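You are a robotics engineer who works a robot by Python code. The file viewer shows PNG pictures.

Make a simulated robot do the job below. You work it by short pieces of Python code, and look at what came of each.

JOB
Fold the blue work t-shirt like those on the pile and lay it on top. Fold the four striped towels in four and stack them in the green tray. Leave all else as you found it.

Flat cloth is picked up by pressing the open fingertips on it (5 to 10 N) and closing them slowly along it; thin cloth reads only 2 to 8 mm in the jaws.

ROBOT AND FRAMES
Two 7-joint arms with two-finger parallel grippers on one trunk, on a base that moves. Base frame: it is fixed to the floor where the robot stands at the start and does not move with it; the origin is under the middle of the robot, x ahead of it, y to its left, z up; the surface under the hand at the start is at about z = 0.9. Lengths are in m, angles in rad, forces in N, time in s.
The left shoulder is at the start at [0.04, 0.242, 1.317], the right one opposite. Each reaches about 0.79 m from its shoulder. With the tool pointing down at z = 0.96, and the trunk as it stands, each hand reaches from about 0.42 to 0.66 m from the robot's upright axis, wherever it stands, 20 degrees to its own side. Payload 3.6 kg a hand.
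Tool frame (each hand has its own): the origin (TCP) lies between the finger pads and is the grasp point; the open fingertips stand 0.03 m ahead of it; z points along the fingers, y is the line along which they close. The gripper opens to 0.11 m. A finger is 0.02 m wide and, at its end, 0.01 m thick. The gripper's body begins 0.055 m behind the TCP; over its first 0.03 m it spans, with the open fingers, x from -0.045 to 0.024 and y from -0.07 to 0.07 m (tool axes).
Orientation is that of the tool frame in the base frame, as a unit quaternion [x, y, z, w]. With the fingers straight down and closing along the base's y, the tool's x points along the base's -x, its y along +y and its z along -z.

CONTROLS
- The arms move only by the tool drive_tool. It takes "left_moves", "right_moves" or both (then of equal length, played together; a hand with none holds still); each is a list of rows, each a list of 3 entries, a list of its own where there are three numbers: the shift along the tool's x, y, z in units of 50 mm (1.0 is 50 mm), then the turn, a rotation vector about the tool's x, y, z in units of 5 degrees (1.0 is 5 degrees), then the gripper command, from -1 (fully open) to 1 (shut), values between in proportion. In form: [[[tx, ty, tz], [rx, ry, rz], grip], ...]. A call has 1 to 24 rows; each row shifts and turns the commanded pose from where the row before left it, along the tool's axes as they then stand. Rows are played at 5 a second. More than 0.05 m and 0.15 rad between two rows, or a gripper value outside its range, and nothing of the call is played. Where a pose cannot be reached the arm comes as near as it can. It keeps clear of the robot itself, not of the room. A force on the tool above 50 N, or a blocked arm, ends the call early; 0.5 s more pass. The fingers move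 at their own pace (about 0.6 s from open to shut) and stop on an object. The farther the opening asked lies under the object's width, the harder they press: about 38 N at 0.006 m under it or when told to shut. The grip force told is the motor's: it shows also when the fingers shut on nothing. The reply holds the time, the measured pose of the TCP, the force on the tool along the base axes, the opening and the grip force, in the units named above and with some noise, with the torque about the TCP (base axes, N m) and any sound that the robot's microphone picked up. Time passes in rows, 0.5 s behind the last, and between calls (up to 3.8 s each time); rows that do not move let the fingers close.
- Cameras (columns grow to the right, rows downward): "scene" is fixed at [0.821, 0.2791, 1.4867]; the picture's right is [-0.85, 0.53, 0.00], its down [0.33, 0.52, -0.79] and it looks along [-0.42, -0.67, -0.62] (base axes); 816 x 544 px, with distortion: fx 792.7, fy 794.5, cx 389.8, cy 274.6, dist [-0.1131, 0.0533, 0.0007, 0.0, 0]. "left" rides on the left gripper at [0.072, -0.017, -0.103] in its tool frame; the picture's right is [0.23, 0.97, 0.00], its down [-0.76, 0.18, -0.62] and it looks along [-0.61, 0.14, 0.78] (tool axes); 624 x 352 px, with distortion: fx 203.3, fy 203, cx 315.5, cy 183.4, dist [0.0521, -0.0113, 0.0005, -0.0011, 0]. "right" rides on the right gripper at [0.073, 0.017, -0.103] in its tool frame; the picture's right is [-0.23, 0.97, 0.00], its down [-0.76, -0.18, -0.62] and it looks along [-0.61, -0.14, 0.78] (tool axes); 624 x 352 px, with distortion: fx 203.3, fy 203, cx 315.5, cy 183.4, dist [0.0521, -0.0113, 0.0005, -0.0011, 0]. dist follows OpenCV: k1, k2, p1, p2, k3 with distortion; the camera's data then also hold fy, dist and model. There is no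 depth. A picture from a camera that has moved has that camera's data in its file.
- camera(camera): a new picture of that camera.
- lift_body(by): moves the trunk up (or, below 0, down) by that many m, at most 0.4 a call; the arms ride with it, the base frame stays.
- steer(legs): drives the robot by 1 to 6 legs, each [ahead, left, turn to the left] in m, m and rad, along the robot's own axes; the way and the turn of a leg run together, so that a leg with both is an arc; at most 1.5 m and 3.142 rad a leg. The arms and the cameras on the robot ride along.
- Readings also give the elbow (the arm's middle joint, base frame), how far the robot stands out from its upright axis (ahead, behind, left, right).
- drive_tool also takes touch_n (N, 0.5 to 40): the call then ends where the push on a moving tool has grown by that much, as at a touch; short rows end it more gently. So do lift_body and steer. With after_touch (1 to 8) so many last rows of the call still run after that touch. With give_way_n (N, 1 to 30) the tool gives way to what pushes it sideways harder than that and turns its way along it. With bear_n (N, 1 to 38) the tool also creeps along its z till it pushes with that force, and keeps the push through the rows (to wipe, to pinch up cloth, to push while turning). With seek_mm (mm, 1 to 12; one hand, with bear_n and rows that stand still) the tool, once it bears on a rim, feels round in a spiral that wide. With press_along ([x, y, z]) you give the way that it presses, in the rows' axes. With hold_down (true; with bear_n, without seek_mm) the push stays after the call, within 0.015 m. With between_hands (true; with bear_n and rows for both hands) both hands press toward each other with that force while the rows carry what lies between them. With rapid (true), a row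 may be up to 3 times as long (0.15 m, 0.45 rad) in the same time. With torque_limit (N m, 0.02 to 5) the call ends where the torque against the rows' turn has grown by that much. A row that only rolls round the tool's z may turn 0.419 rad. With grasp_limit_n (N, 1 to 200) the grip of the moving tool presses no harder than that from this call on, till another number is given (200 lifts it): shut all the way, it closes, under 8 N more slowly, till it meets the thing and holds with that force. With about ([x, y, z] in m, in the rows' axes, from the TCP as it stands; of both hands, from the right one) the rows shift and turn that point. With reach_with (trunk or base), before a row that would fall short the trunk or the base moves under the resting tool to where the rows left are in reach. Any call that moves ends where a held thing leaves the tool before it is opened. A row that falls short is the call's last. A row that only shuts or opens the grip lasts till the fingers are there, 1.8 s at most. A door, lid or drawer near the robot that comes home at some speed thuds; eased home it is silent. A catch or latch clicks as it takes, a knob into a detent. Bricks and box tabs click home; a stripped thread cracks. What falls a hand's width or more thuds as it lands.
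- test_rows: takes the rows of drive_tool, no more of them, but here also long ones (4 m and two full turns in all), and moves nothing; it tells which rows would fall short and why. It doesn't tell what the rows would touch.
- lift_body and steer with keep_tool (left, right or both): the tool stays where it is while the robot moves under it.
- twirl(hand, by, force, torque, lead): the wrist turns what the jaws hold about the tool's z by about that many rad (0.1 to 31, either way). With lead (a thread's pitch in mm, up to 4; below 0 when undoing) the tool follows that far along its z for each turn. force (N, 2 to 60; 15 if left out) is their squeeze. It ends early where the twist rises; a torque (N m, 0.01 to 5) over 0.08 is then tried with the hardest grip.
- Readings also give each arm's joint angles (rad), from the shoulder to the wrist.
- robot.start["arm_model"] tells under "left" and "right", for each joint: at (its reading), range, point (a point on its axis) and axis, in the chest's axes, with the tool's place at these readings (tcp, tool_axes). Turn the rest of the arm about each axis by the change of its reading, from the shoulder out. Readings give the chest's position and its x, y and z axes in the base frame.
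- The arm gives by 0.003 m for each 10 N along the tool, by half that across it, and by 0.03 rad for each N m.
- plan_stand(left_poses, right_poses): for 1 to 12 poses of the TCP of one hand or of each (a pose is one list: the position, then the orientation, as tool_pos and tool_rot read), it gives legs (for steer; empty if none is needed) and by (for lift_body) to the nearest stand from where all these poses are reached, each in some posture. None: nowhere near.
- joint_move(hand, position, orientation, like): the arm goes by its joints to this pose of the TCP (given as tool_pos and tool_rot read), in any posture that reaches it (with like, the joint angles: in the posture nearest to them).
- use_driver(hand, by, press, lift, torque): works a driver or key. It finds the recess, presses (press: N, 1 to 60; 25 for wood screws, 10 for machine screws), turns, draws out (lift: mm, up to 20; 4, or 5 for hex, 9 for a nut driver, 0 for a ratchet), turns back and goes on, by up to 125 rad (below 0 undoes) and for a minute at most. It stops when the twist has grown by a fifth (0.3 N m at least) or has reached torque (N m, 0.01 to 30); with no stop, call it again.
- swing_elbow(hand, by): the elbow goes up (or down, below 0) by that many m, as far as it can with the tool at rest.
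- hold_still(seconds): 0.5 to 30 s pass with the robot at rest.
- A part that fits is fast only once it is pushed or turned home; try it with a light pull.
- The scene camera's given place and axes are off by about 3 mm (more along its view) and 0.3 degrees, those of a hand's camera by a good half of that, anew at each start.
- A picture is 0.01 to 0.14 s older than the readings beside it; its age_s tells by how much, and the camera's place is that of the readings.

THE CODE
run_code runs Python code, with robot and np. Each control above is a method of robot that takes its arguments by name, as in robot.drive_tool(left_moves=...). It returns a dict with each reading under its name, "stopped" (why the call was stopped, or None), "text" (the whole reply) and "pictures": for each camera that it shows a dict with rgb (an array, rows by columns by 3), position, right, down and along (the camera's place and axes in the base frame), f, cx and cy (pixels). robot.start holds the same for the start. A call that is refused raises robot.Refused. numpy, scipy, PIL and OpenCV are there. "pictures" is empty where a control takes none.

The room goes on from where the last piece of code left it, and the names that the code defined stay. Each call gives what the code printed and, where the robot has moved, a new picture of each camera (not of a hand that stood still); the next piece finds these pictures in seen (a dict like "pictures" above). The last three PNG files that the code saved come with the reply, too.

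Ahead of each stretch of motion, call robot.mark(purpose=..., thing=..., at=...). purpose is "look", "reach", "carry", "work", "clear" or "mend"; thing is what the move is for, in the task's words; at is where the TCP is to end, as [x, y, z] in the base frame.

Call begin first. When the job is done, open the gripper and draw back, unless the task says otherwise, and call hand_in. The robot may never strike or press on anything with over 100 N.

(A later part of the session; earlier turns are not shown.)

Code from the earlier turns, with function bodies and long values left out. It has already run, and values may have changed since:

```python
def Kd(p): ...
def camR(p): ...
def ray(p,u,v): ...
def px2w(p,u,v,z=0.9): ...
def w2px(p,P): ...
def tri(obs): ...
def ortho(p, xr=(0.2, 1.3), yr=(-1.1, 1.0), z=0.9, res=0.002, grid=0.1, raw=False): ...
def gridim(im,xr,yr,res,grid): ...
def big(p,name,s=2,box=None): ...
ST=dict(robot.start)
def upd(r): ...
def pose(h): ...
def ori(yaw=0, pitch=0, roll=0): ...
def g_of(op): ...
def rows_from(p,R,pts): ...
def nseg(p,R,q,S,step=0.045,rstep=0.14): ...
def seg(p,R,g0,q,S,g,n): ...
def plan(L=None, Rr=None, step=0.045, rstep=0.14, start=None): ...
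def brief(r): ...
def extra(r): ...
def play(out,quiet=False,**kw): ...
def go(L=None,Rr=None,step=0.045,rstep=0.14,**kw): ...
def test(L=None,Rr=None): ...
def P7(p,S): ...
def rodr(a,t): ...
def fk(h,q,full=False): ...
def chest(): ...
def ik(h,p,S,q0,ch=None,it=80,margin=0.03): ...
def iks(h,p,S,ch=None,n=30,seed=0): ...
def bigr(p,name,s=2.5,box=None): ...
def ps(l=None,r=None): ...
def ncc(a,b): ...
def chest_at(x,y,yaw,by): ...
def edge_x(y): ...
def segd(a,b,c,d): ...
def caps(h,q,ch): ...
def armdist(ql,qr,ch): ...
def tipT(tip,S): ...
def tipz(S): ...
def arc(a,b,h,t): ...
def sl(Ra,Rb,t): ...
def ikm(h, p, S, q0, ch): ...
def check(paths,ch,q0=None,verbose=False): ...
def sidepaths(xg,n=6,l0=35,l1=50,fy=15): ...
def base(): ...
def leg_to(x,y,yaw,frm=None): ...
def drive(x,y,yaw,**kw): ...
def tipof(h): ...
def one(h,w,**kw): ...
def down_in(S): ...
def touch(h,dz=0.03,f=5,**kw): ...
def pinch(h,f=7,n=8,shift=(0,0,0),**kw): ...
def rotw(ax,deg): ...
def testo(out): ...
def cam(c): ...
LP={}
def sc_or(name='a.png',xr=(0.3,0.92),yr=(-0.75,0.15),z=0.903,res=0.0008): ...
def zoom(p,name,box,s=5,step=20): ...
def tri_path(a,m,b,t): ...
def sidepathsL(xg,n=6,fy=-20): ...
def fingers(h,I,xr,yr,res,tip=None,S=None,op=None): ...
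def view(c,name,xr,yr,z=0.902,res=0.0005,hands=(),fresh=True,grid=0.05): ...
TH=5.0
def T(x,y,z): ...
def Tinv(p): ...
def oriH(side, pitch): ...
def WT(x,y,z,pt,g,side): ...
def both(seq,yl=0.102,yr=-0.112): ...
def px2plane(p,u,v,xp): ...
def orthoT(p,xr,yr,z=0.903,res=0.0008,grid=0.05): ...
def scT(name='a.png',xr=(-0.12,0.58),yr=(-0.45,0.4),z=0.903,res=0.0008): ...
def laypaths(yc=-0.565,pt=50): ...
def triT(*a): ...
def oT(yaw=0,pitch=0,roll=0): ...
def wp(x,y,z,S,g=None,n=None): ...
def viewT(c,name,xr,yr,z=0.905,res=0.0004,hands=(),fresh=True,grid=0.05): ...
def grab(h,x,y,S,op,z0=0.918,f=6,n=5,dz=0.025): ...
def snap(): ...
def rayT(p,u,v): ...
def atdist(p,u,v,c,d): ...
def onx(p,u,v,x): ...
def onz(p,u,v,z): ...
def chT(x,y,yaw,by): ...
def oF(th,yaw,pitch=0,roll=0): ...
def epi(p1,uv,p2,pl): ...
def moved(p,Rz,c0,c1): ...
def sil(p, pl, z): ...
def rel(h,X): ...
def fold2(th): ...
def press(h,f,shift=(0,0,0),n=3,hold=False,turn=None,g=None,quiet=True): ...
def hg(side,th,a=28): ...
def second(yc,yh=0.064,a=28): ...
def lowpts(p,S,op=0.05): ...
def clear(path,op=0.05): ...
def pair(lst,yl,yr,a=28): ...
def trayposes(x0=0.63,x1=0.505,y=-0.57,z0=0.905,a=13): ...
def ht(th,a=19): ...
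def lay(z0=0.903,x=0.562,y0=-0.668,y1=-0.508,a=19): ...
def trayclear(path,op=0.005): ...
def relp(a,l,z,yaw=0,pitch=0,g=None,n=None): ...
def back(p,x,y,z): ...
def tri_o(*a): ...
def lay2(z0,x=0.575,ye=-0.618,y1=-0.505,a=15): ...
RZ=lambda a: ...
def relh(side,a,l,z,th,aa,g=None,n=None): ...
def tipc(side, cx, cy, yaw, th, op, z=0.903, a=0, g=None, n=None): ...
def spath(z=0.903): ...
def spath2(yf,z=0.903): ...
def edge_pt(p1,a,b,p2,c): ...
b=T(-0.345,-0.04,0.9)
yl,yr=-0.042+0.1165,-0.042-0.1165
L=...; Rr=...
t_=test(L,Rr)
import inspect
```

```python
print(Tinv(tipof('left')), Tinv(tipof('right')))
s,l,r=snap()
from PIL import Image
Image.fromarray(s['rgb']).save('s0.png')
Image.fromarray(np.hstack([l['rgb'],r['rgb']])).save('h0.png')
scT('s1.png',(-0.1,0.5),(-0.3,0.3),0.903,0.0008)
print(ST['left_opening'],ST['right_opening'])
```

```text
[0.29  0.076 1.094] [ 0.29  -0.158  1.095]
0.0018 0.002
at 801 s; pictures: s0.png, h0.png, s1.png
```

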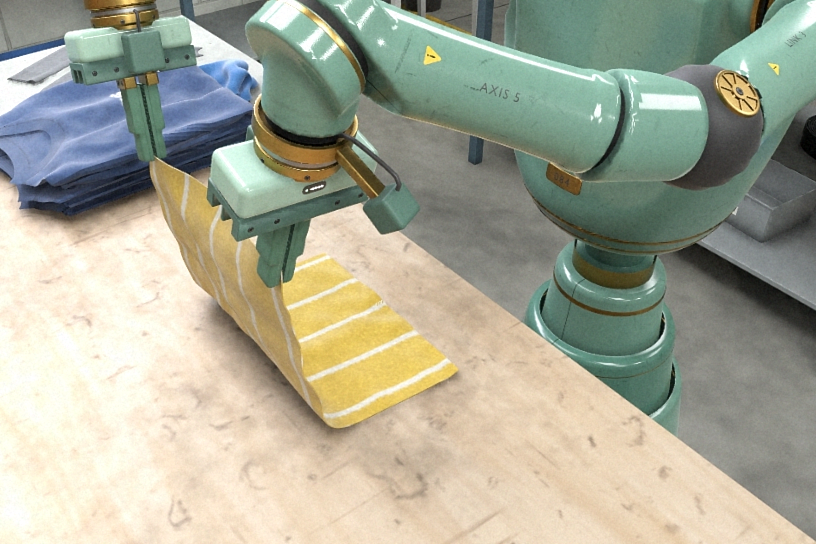

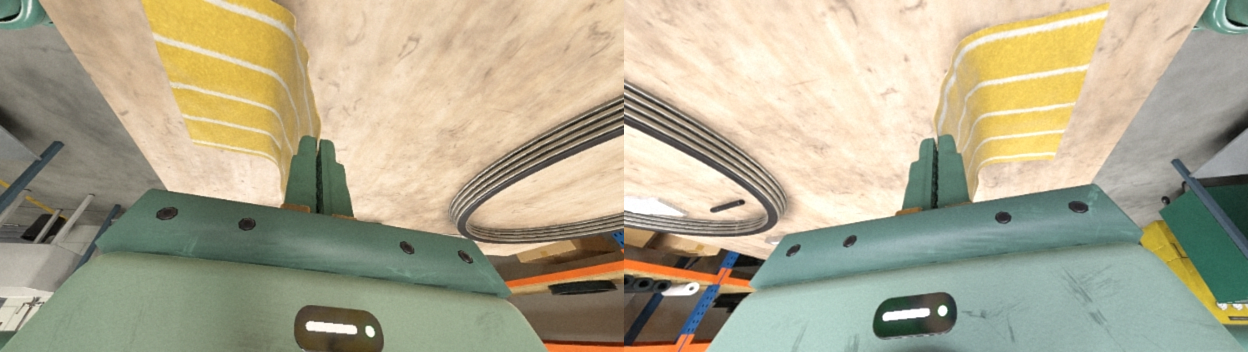

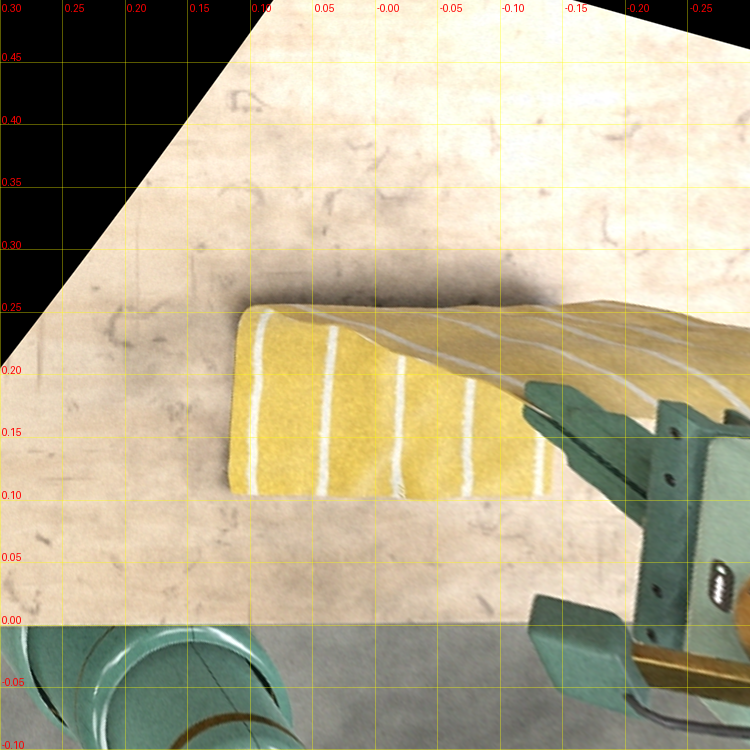

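```python
yl,yr=0.0755,-0.158
robot.mark(purpose='work',thing='yellow striped towel (first fold)',at=[float(v) for v in tipT(T(0.124,yr+0.019,0.917),hg(-1,27,18))])
L,Rr=pair([(0.25,0.004,1.06,8,None,2),(0.20,0.011,0.995,14,None,3),(0.16,0.016,0.95,21,None,3),(0.126,0.019,0.918,27,None,4)],yl,yr,a=18)
t=test(L,Rr)
if 'every row' in t['text']:
    go(L,Rr)
    print(Tinv(tipof('left')), Tinv(tipof('right')))
    viewT('left','a.png',(0.02,0.34),(-0.2,0.2),0.904,0.0005,hands=('left',))
    viewT('right','b.png',(0.02,0.34),(-0.24,0.16),0.904,0.0005,hands=('right',))
```

```text
every row is in reach
  | left joints allow a turn about the tool's z of: [2.967, -3.665] | right joints allow a turn about the tool's z of: [3.491, -3.142]
t=804.1 stopped=None
 left p=[ 0.456 -0.192  0.944] F=[-0.1  0.2 -0.4] open=0.0018 gf=37.8
 right p=[ 0.479 -0.444  0.942] F=[0.1 0.3 0.7] open=0.0020 gf=11.1
[0.125 0.095 0.918] [ 0.126 -0.14   0.916]
at 804 s; pictures: scene, right, left, a.png, b.png
```

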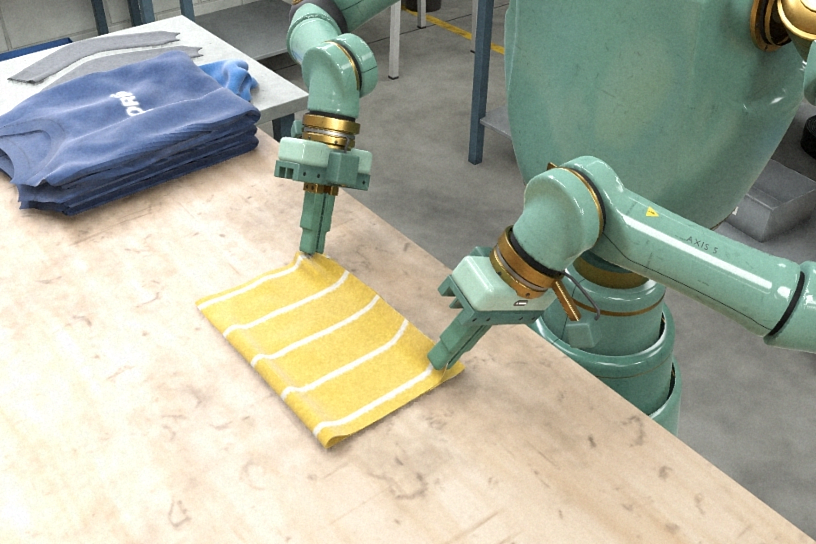

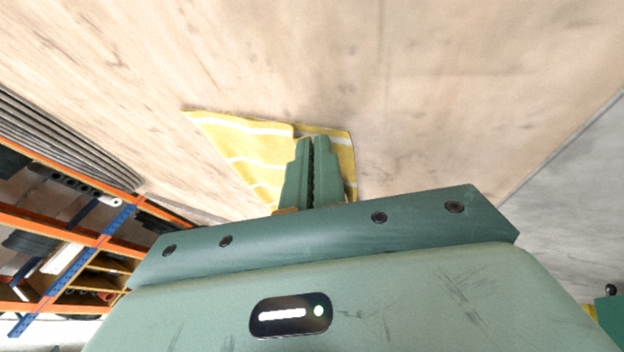

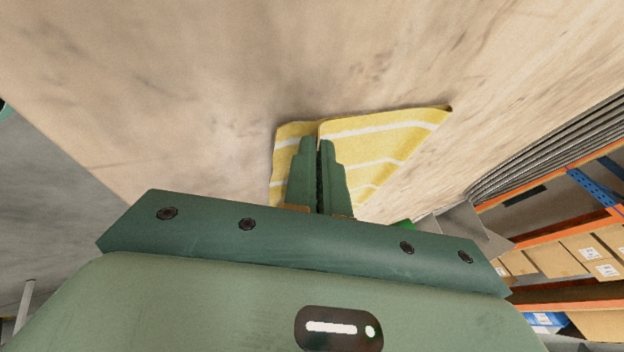

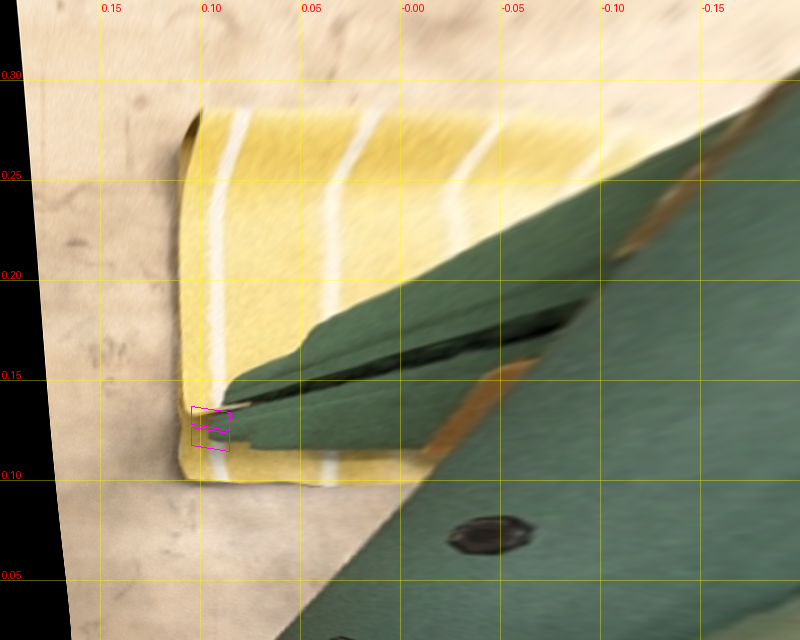

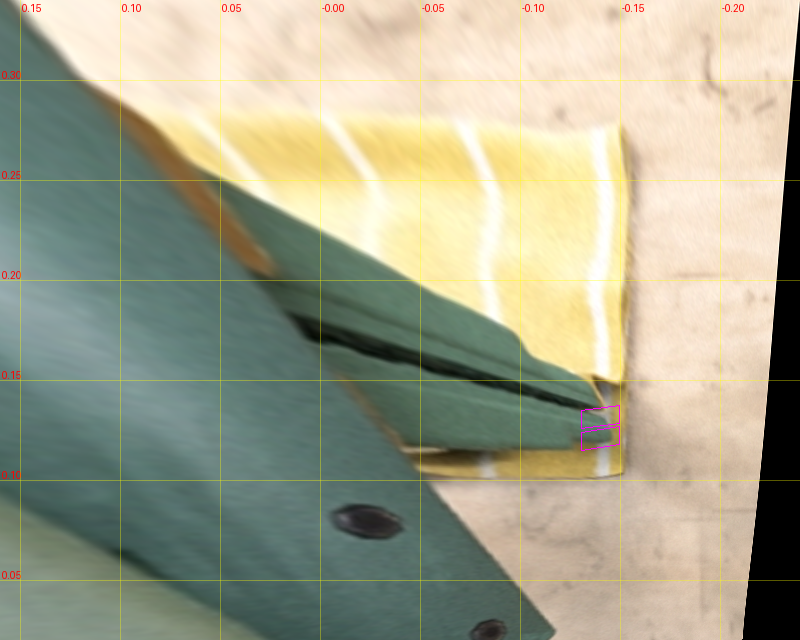

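```python
robot.mark(purpose='clear',thing='yellow striped towel (let go after first fold)',at=[float(v) for v in tipT(T(0.10,-0.125,0.99),hg(-1,14,12))])
L,Rr=pair([(0.116,0.019,0.915,28,None,2),(0.115,0.019,0.915,28,g_of(0.018),2),(0.095,0.019,0.913,24,None,2),(0.072,0.019,0.914,18,None,2)],yl,yr,a=18)
L+= [wp(0.062,0.105,0.955,hg(1,12,18)),wp(0.06,0.16,1.02,hg(1,5,18))]
Rr+=[wp(0.066,-0.138,0.955,hg(-1,12,16)),wp(0.10,-0.12,1.0,hg(-1,6,10))]
t=test(L,Rr)
if 'every row' in t['text']:
    go(L,Rr)
    print(Tinv(tipof('left')), Tinv(tipof('right')))
    scT('s1.png',(-0.05,0.4),(-0.25,0.25),0.905,0.0006)
    viewT('left','a.png',(0.02,0.34),(-0.2,0.2),0.905,0.0005)
    viewT('right','b.png',(0.02,0.34),(-0.24,0.16),0.905,0.0005)
```

```text
every row is in reach
  | left joints allow a turn about the tool's z of: [3.665, -2.967] | right joints allow a turn about the tool's z of: [2.793, -3.665]
t=807.4 stopped=None
 left p=[ 0.395 -0.132  1.048] F=[-0.2 -0.1 -0.4] open=0.0176 gf=0.0
 right p=[ 0.461 -0.421  1.03 ] F=[-0.2  0.2  0.3] open=0.0179 gf=0.0
[0.06  0.159 1.02 ] [ 0.1   -0.119  1.001]
at 807 s; pictures: scene, right, left, s1.png, a.png, b.png
```

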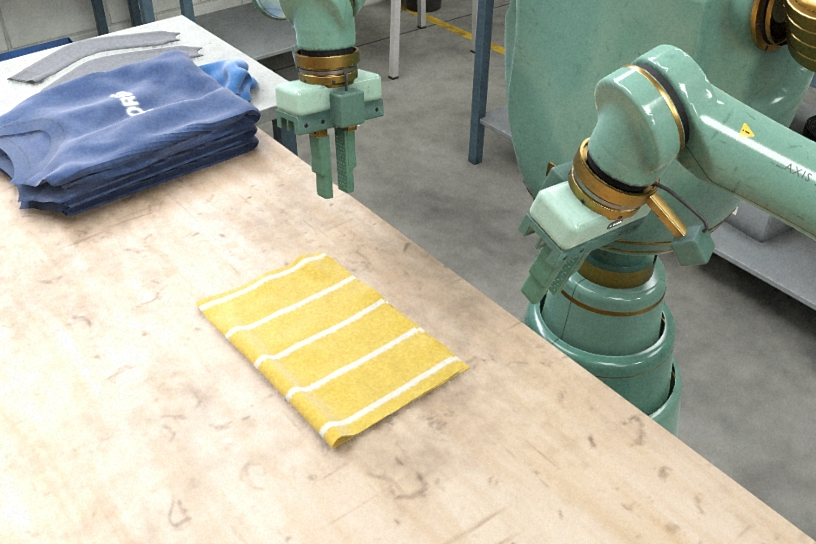

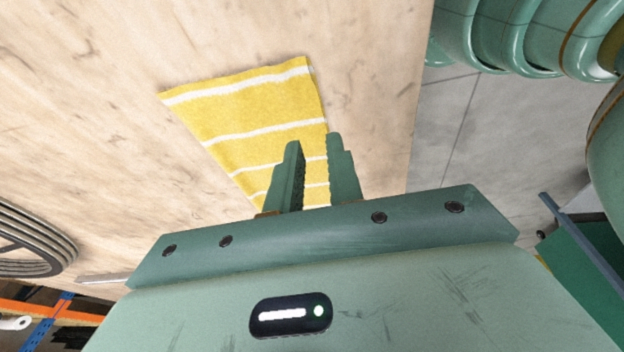

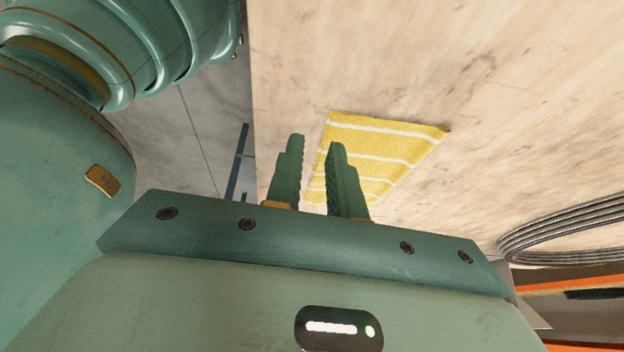

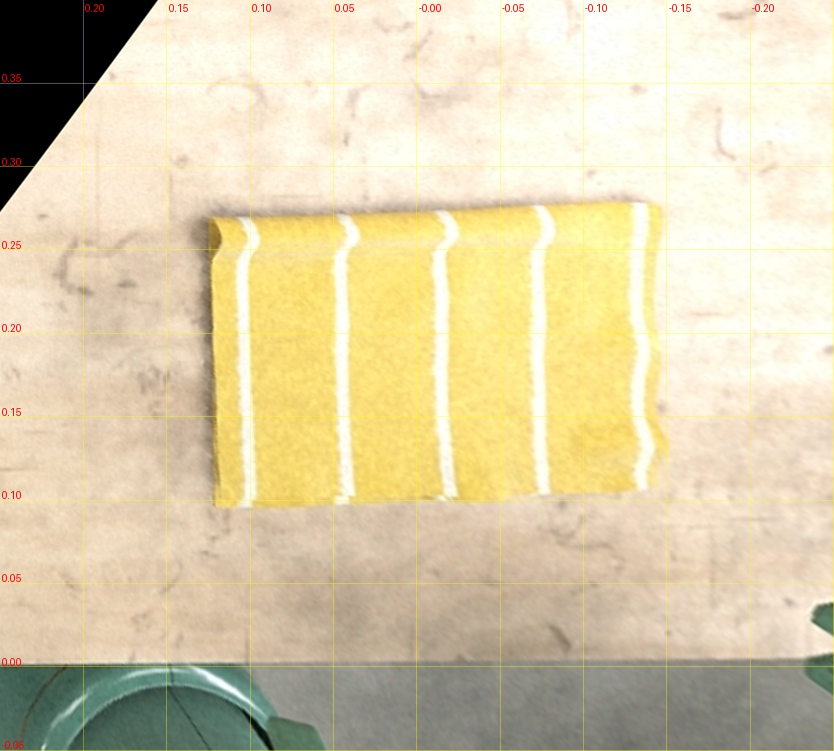

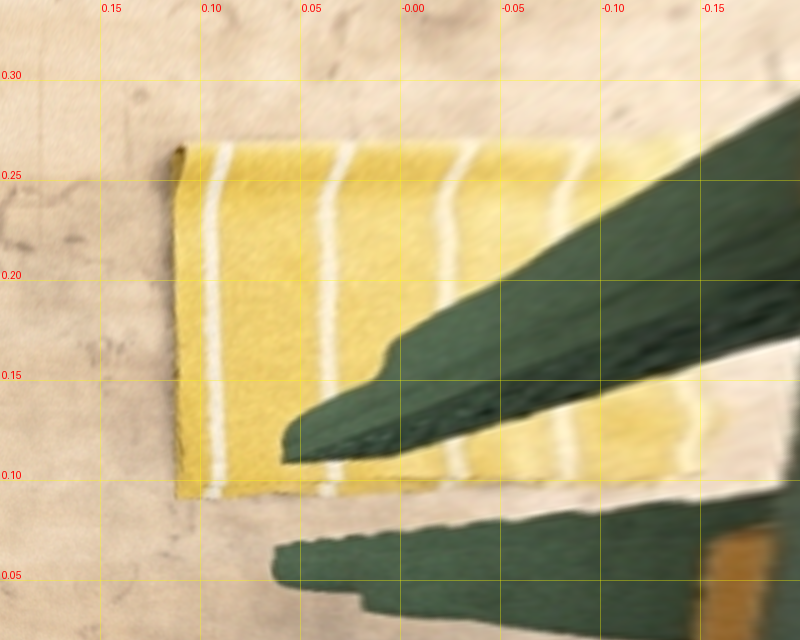

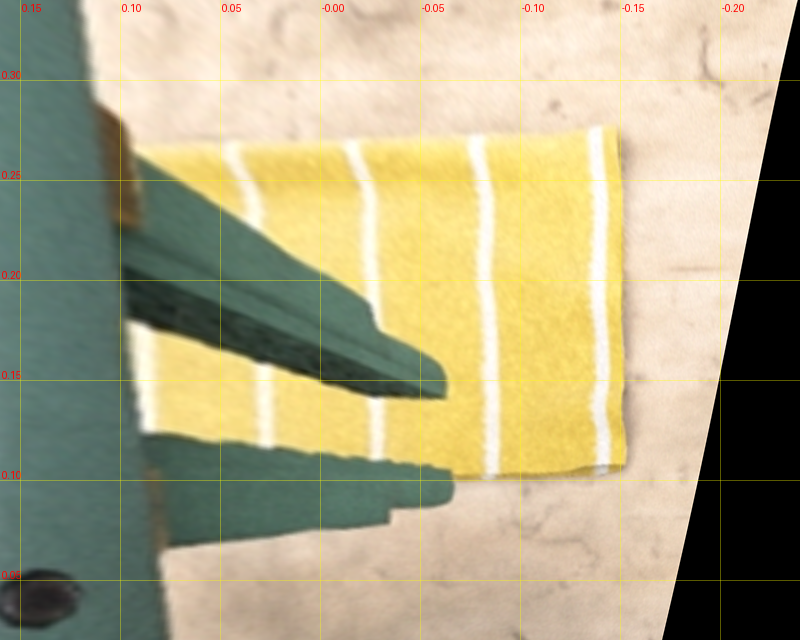

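```python
robot.mark(purpose='reach',thing='yellow striped towel (middle, to turn it)',at=[float(v) for v in tipT(T(0.183,-0.019,0.904),oT(182,0))])
S=pose('right')[1]; print((S*oT(182,0).inv()).as_rotvec(degrees=True))
Rr=[wp(0.165,-0.04,0.965,oT(160,0),g_of(0.08)),wp(0.183,-0.019,0.935,oT(182,0),g_of(0.095)),wp(0.183,-0.019,0.915,oT(182,0))]
t=test(None,Rr+[wp(0.106,-0.04,0.903,oT(90,0))])
```

```text
[ 11.895   4.572 -91.045]
every row is in reach
at 807 s; pictures: scene
```

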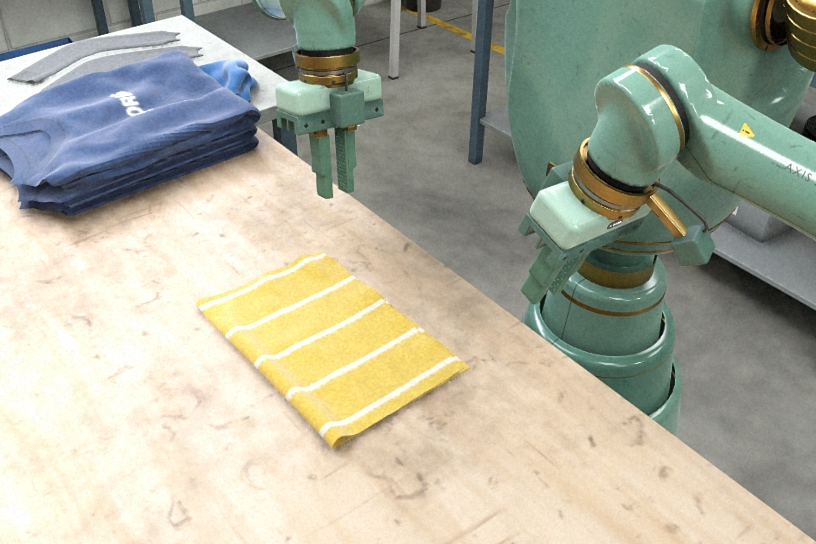

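```python
one('right',Rr)
r=touch('right',0.016,2.5)
tp=Tinv(tipof('right'));print(tp)
if tp[2]<0.91:
    robot.mark(purpose='work',thing='yellow striped towel (turn it for the second fold)',at=[float(v) for v in tipT(T(0.106,-0.04,tp[2]),oT(90,0))])
    r=one('right',[wp(0.106,-0.04,tp[2],oT(90,0),None,16)],bear_n=4,press_along=[0,0,1])
    print(Tinv(tipof('right')))
    scT('s1.png',(-0.08,0.35),(-0.25,0.25),0.905,0.0006)
    viewT('left','a.png',(-0.08,0.28),(-0.2,0.2),0.905,0.0005)
    viewT('right','b.png',(-0.08,0.28),(-0.24,0.16),0.905,0.0005)
```

```text
| right joints allow a turn about the tool's z of: [4.538, -1.396]
t=810.6 stopped=None
 left p=[ 0.396 -0.131  1.048] F=[-0.2  0.2 -0.2] open=0.0176 gf=0.2
 right p=[ 0.537 -0.307  0.946] F=[0.  0.2 0.6] open=0.0948 gf=0.1
  | right joints allow a turn about the tool's z of: [4.538, -1.396] | stopped in row 3 (right hand): the force on the tool changed by as much as was asked; the commanded pose now lies on the row's line, as far along as the tool got
t=812.0 stopped=stopped in row 3 (right hand): the force on the tool changed by as much as was asked; the commanded pose now lies on the row's line, as far along as the tool got
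 left p=[ 0.395 -0.131  1.048] F=[-0.1  0.1 -0.3] open=0.0176 gf=0.1
 right p=[ 0.538 -0.308  0.933] F=[-0.5 -0.1  2. ] open=0.0948 gf=0.1
[ 0.184 -0.019  0.903]
  | right joints allow a turn about the tool's z of: [2.618, -3.491]
t=815.6 stopped=None
 left p=[ 0.396 -0.131  1.048] F=[ 0.   0.  -0.5] open=0.0176 gf=0.0
 right p=[ 0.461 -0.335  0.933] F=[1.1 0.6 4.6] open=0.0948 gf=0.1
[ 0.105 -0.039  0.903]
at 816 s; pictures: scene, right, s1.png, a.png, b.png
```

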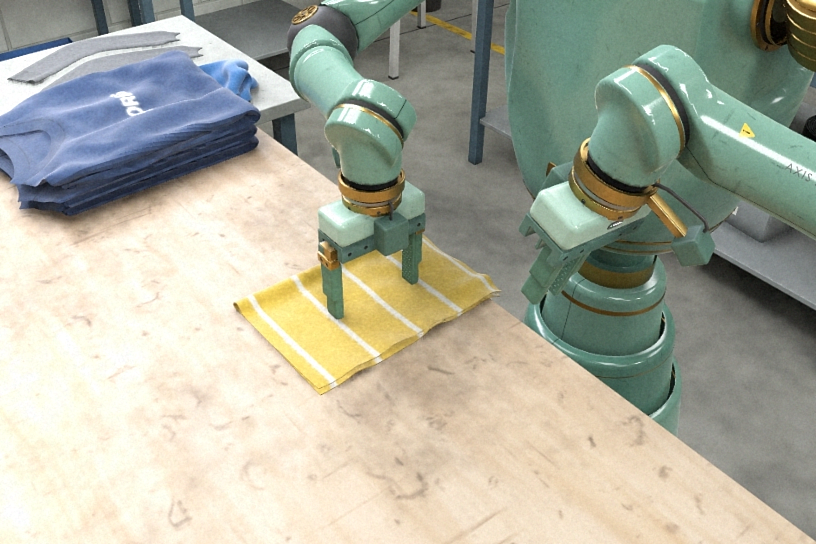

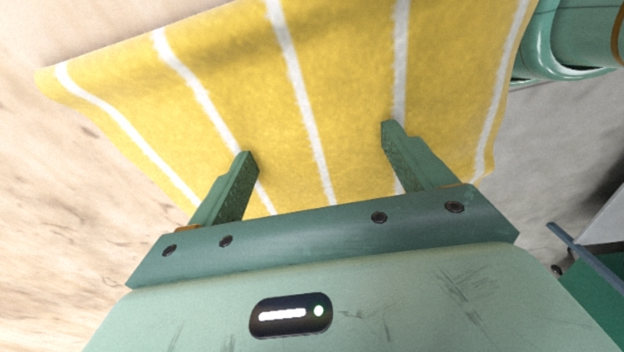

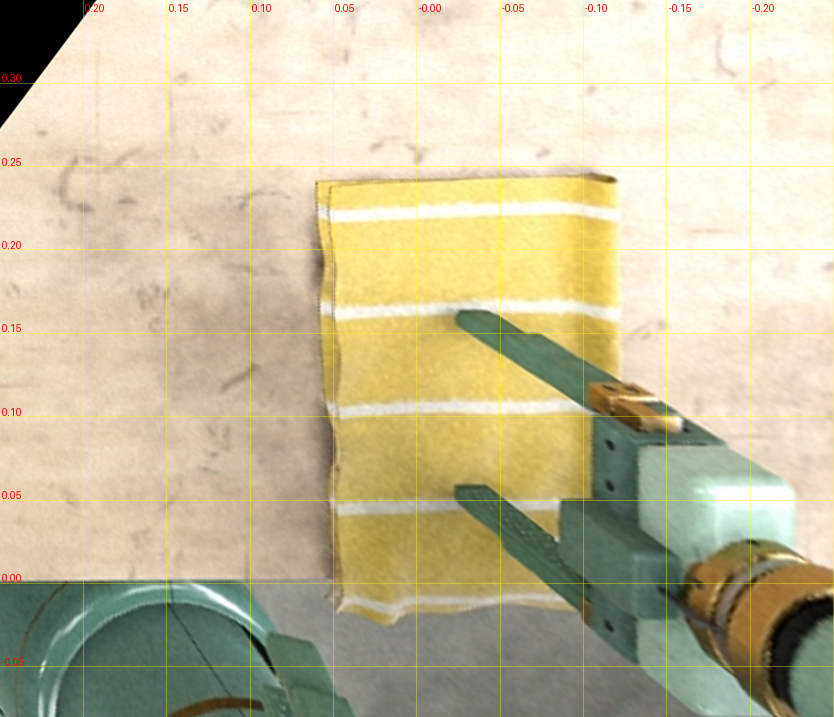

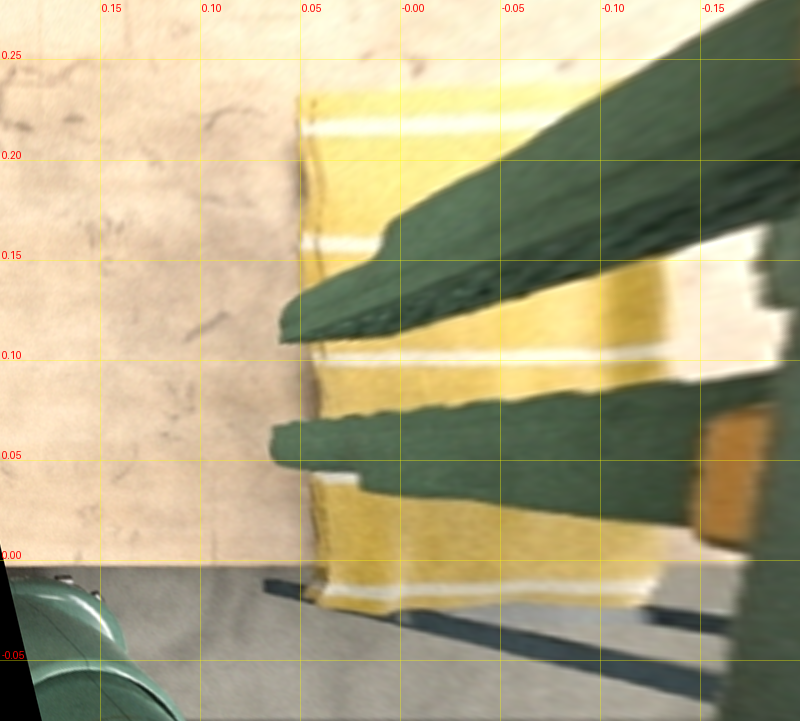

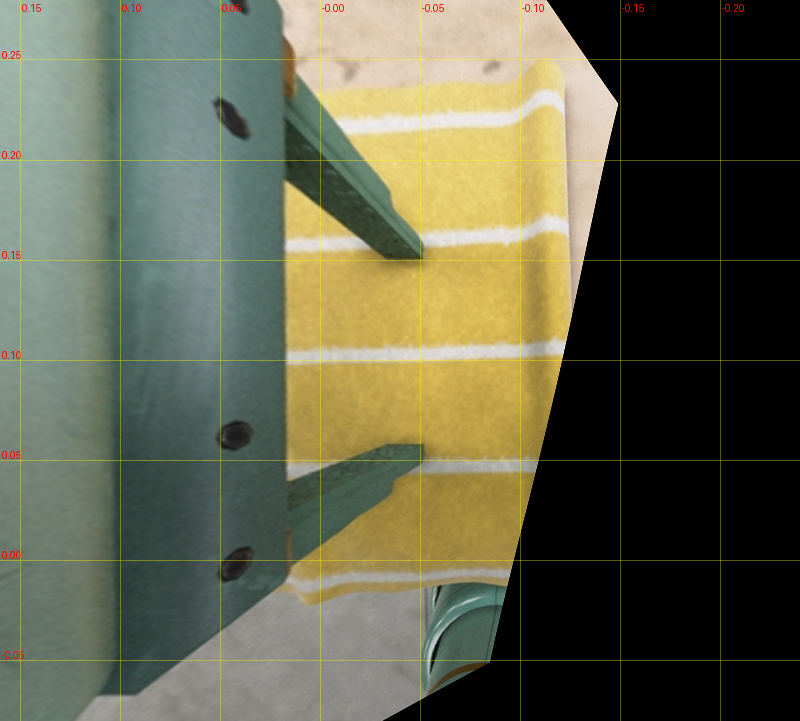

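```python
robot.mark(purpose='clear',thing='yellow striped towel (lift off after turning)',at=[float(v) for v in tipT(T(0.09,-0.055,0.965),oT(90,0))])
one('right',[wp(0.105,-0.04,0.925,oT(90,0)),wp(0.09,-0.055,0.965,oT(90,0))])
yc=-0.044
robot.mark(purpose='reach',thing='yellow striped towel (overhanging end, second fold)',at=[float(v) for v in tipT(T(-0.062,yc-0.095,0.902),hg(-1,86))])
b=T(-0.465,-0.045,0.9);r=drive(b[0],b[1],TH)
print(Tinv(tipof('left')), Tinv(tipof('right')))
L=[wp(-0.045,0.112,0.96,hg(1,45,28),g_of(0.045)),wp(-0.062,yc+0.095,0.902,hg(1,86))]
Rr=[wp(-0.052,-0.115,0.95,hg(-1,45,18),g_of(0.05)),wp(-0.062,yc-0.095,0.902,hg(-1,86))]
t=test(L,Rr)
```

```text
| right joints allow a turn about the tool's z of: [3.316, -3.84]
t=816.6 stopped=None
 left p=[ 0.396 -0.131  1.048] F=[-0.1  0.1 -0.5] open=0.0176 gf=0.1
 right p=[ 0.448 -0.352  0.994] F=[0.  0.2 0. ] open=0.0948 gf=0.1
t=818.2 stopped=None
 left p=[ 0.279 -0.148  1.049] F=[-0.5  0.  -0.5] open=0.0176 gf=0.2
 right p=[ 0.333 -0.368  0.994] F=[-0.4  0.1  0.6] open=0.0948 gf=0.1
 base [-0.106 -0.387] 5.1
[-0.058  0.154  1.02 ] [-0.026 -0.061  0.964]
every row is in reach
at 818 s; pictures: scene, right, left
```

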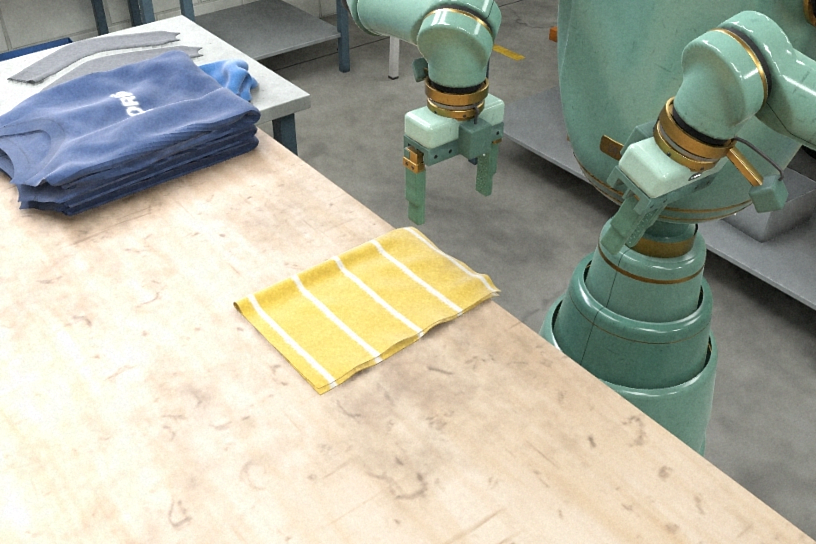

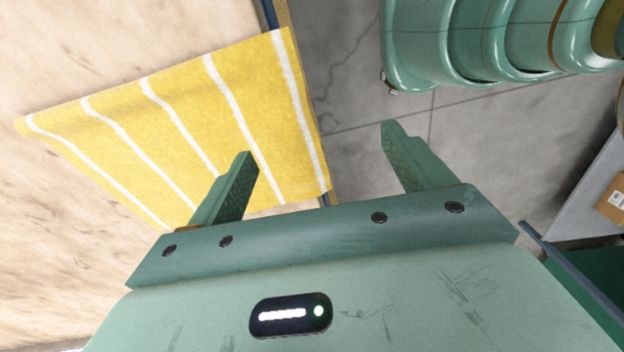

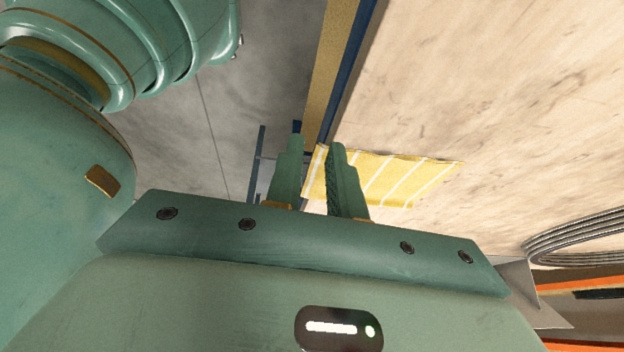

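```python
viewT('right','b0.png',(-0.08,0.28),(-0.24,0.16),0.903,0.0005,fresh=True)
go(L,Rr)
print(Tinv(tipof('left')), Tinv(tipof('right')))
s,l,r_=snap()
zoom(l,'a.png',(220,40,440,200),4,20)
zoom(r_,'b.png',(200,40,420,200),4,20)
```

```text
| left joints allow a turn about the tool's z of: [3.491, -5.76] | right joints allow a turn about the tool's z of: [5.934, -4.363]
t=821.7 stopped=None
 left p=[ 0.26  -0.249  0.903] F=[-0.7  0.7 -0.7] open=0.0447 gf=0.1
 right p=[ 0.279 -0.465  0.904] F=[ 0.6 -0.5  0.3] open=0.0498 gf=0.1
[-0.061  0.05   0.901] [-0.062 -0.139  0.902]
at 822 s; pictures: scene, right, left, b0.png, a.png, b.png
```

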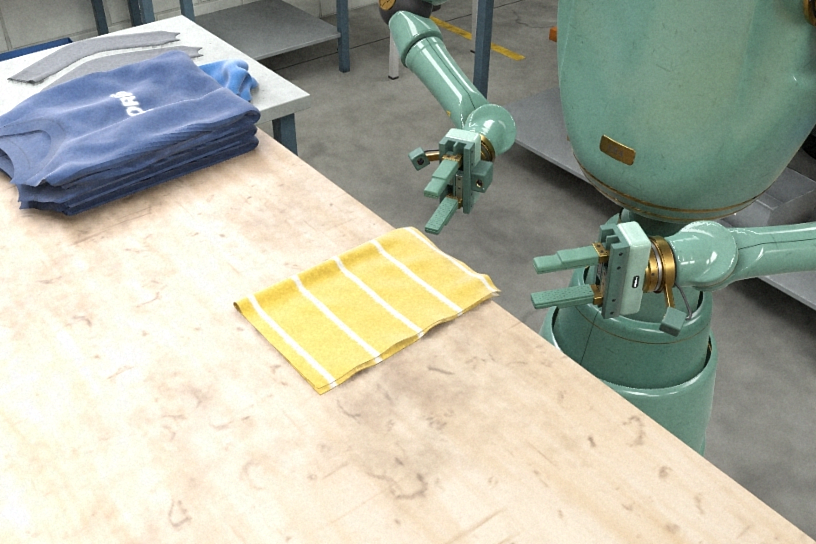

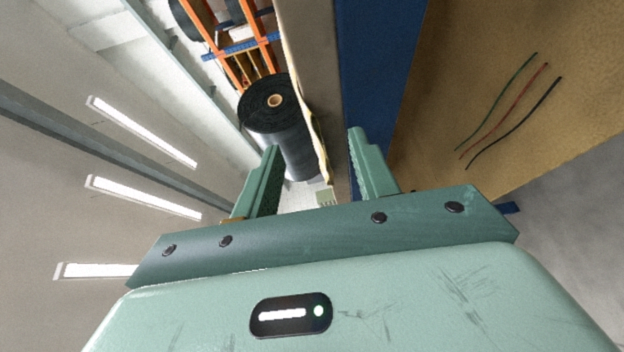

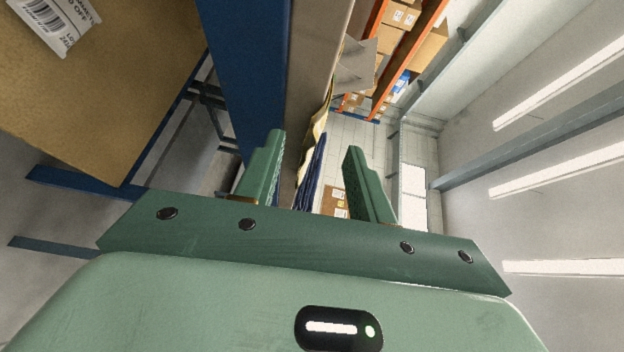

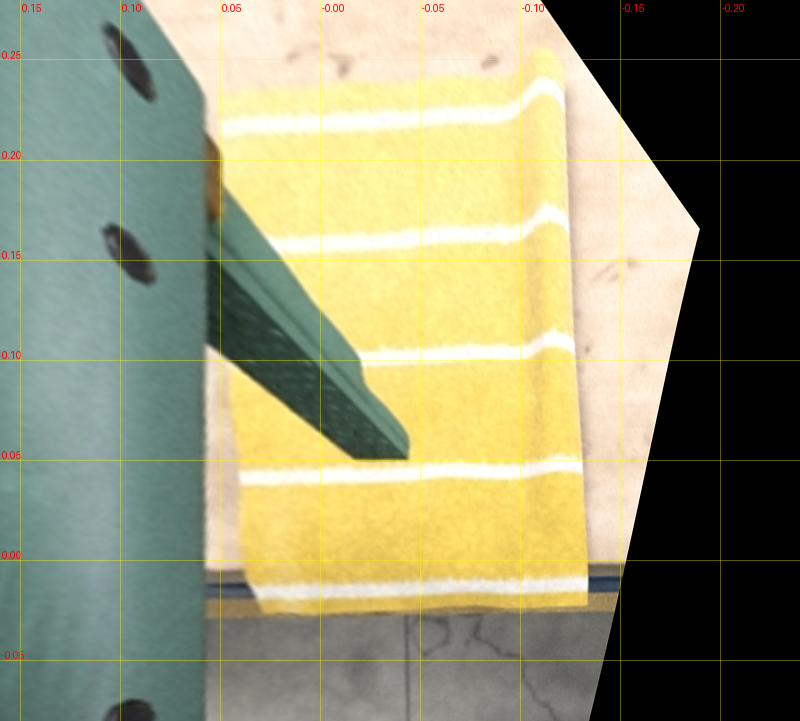

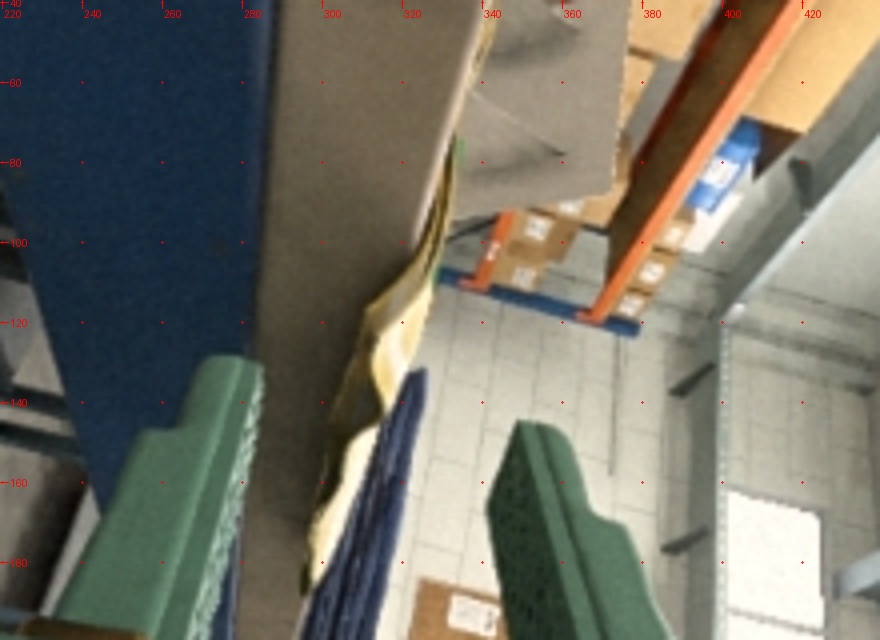

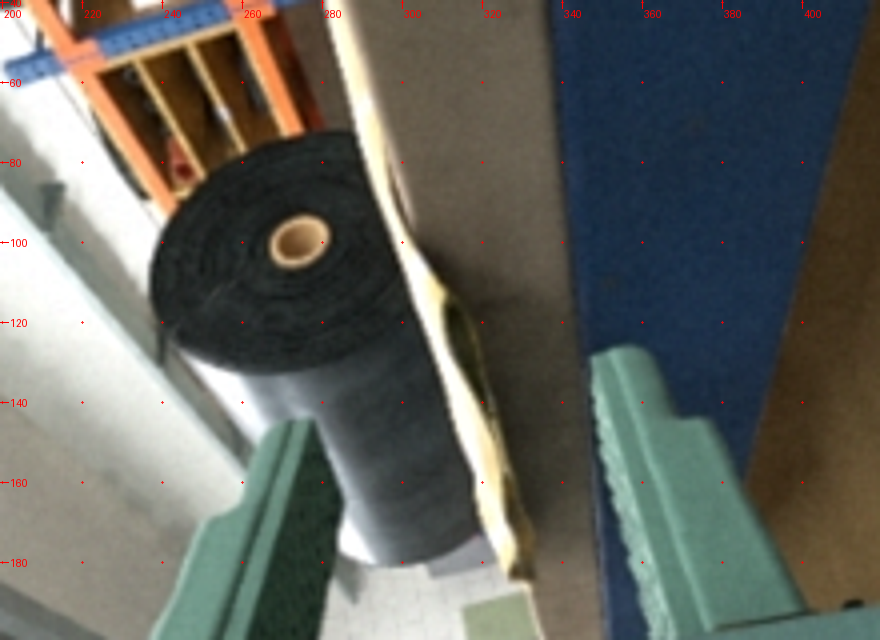

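```python
for nm,p,pts in (('L',l,[(311,116),(327,111),(313,130),(305,140),(316,142),(306,152)]),('R',r_,[(311,112),(308,112),(319,124),(310,126),(322,142),(313,142)])):
    for u,v in pts: print(nm,(u,v),onx(p,u,v,-0.023).round(4),onx(p,u,v,-0.018).round(4))
print('edge L',onx(l,338,45,-0.006).round(4),onx(l,323,97,-0.006).round(4))
print('edge R',onx(r_,291,55,-0.006).round(4),onx(r_,302,95,-0.006).round(4))
zoom(s,'a.png',(380,200,560,330),5,20)
```

```text
L (311, 116) [-0.023  0.042  0.892] [-0.018  0.036  0.892]
L (327, 111) [-0.023  0.052  0.903] [-0.018  0.047  0.904]
L (313, 130) [-0.023  0.025  0.897] [-0.018  0.019  0.897]
L (305, 140) [-0.023  0.007  0.892] [-0.018 -0.     0.892]
L (316, 142) [-0.023  0.009  0.903] [-0.018  0.002  0.904]
L (306, 152) [-0.023 -0.014  0.897] [-0.018 -0.022  0.897]
R (311, 112) [-0.023 -0.135  0.898] [-0.018 -0.13   0.899]
R (308, 112) [-0.023 -0.136  0.901] [-0.018 -0.131  0.901]
R (319, 124) [-0.023 -0.118  0.895] [-0.018 -0.112  0.895]
R (310, 126) [-0.023 -0.119  0.903] [-0.018 -0.113  0.904]
R (322, 142) [-0.023 -0.09   0.897] [-0.018 -0.083  0.897]
R (313, 142) [-0.023 -0.095  0.906] [-0.018 -0.088  0.906]
edge L [-0.006  0.092  0.898] [-0.006  0.049  0.898]
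edge R [-0.006 -0.173  0.901] [-0.006 -0.139  0.903]
at 822 s; pictures: a.png
```

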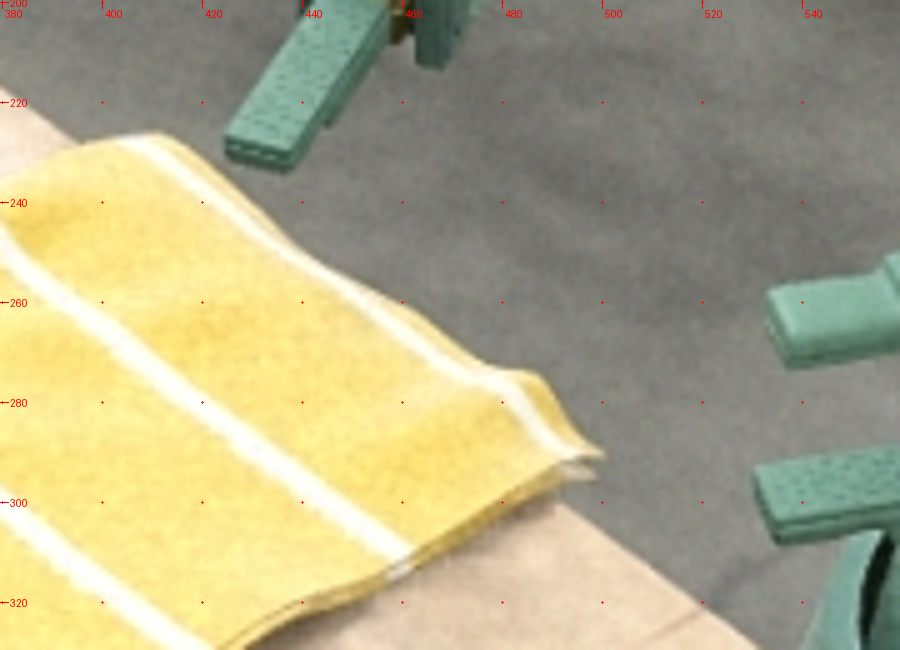

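```python
yl,yr=0.025,-0.115
robot.mark(purpose='reach',thing='yellow striped towel (both corners of the overhanging end)',at=[float(v) for v in tipT(T(-0.012,yr,0.902),hg(-1,86))])
L=[wp(-0.035,yl+0.012,0.899,hg(1,86),None,2),wp(-0.0115,yl,0.897,hg(1,86),None,3),wp(-0.0115,yl,0.900,hg(1,86),1,4),wp(-0.0115,yl,0.901,hg(1,86),1,1)]
Rr=[wp(-0.035,yr-0.012,0.901,hg(-1,86),None,2),wp(-0.0115,yr,0.899,hg(-1,86),None,3),wp(-0.0115,yr,0.902,hg(-1,86),1,4),wp(-0.0115,yr,0.903,hg(-1,86),1,1)]
go(L,Rr)
print(Tinv(tipof('left')), Tinv(tipof('right')))
s,l,r_=snap()
zoom(s,'a.png',(380,190,580,330),5,20)
```

```text
| left joints allow a turn about the tool's z of: [4.363, -4.538] | right joints allow a turn about the tool's z of: [5.585, -4.363]
t=834.5 stopped=None
 left p=[ 0.311 -0.269  0.904] F=[-1.4  0.6  1.1] open=0.0031 gf=7.0
 right p=[ 0.326 -0.438  0.905] F=[ 0.  -0.5  0.4] open=0.0025 gf=37.8
[-0.012  0.025  0.902] [-0.012 -0.116  0.903]
at 835 s; pictures: scene, right, left, a.png
```

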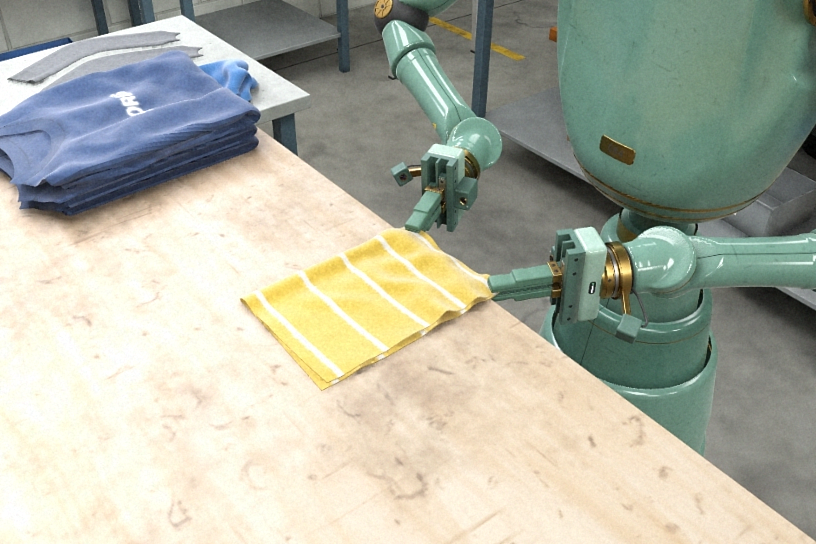

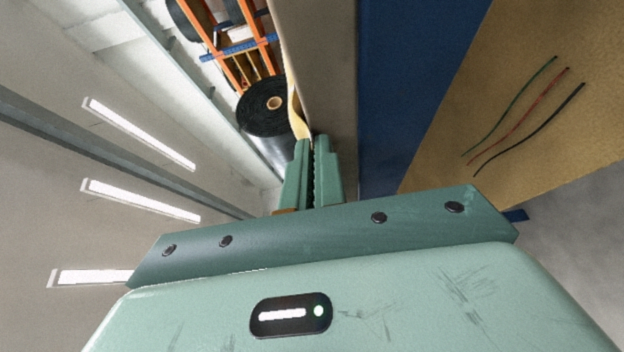

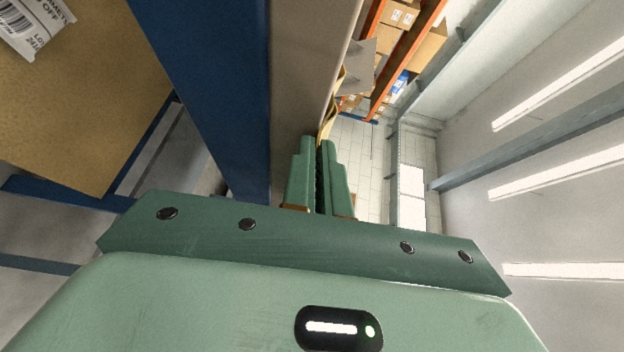

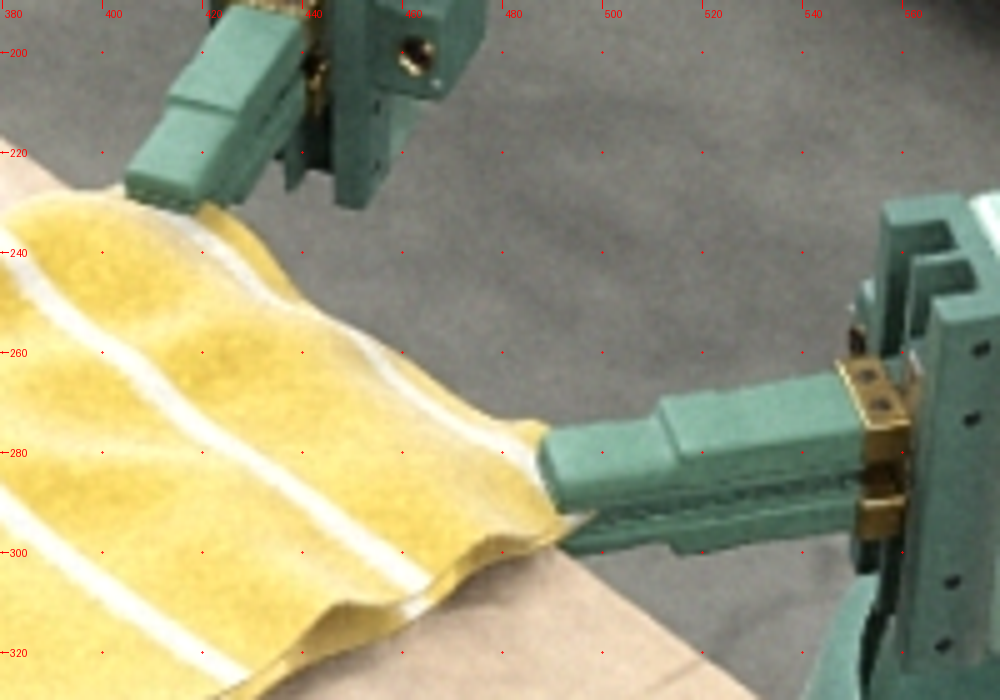

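```python
scT('s1.png',(-0.08,0.30),(-0.22,0.16),0.904,0.0005)
zoom(cam('scene'),'a.png',(220,200,520,410),3,20)
zoom(l,'b.png',(260,40,400,180),5,20)
```

```text
at 835 s; pictures: s1.png, a.png, b.png
```

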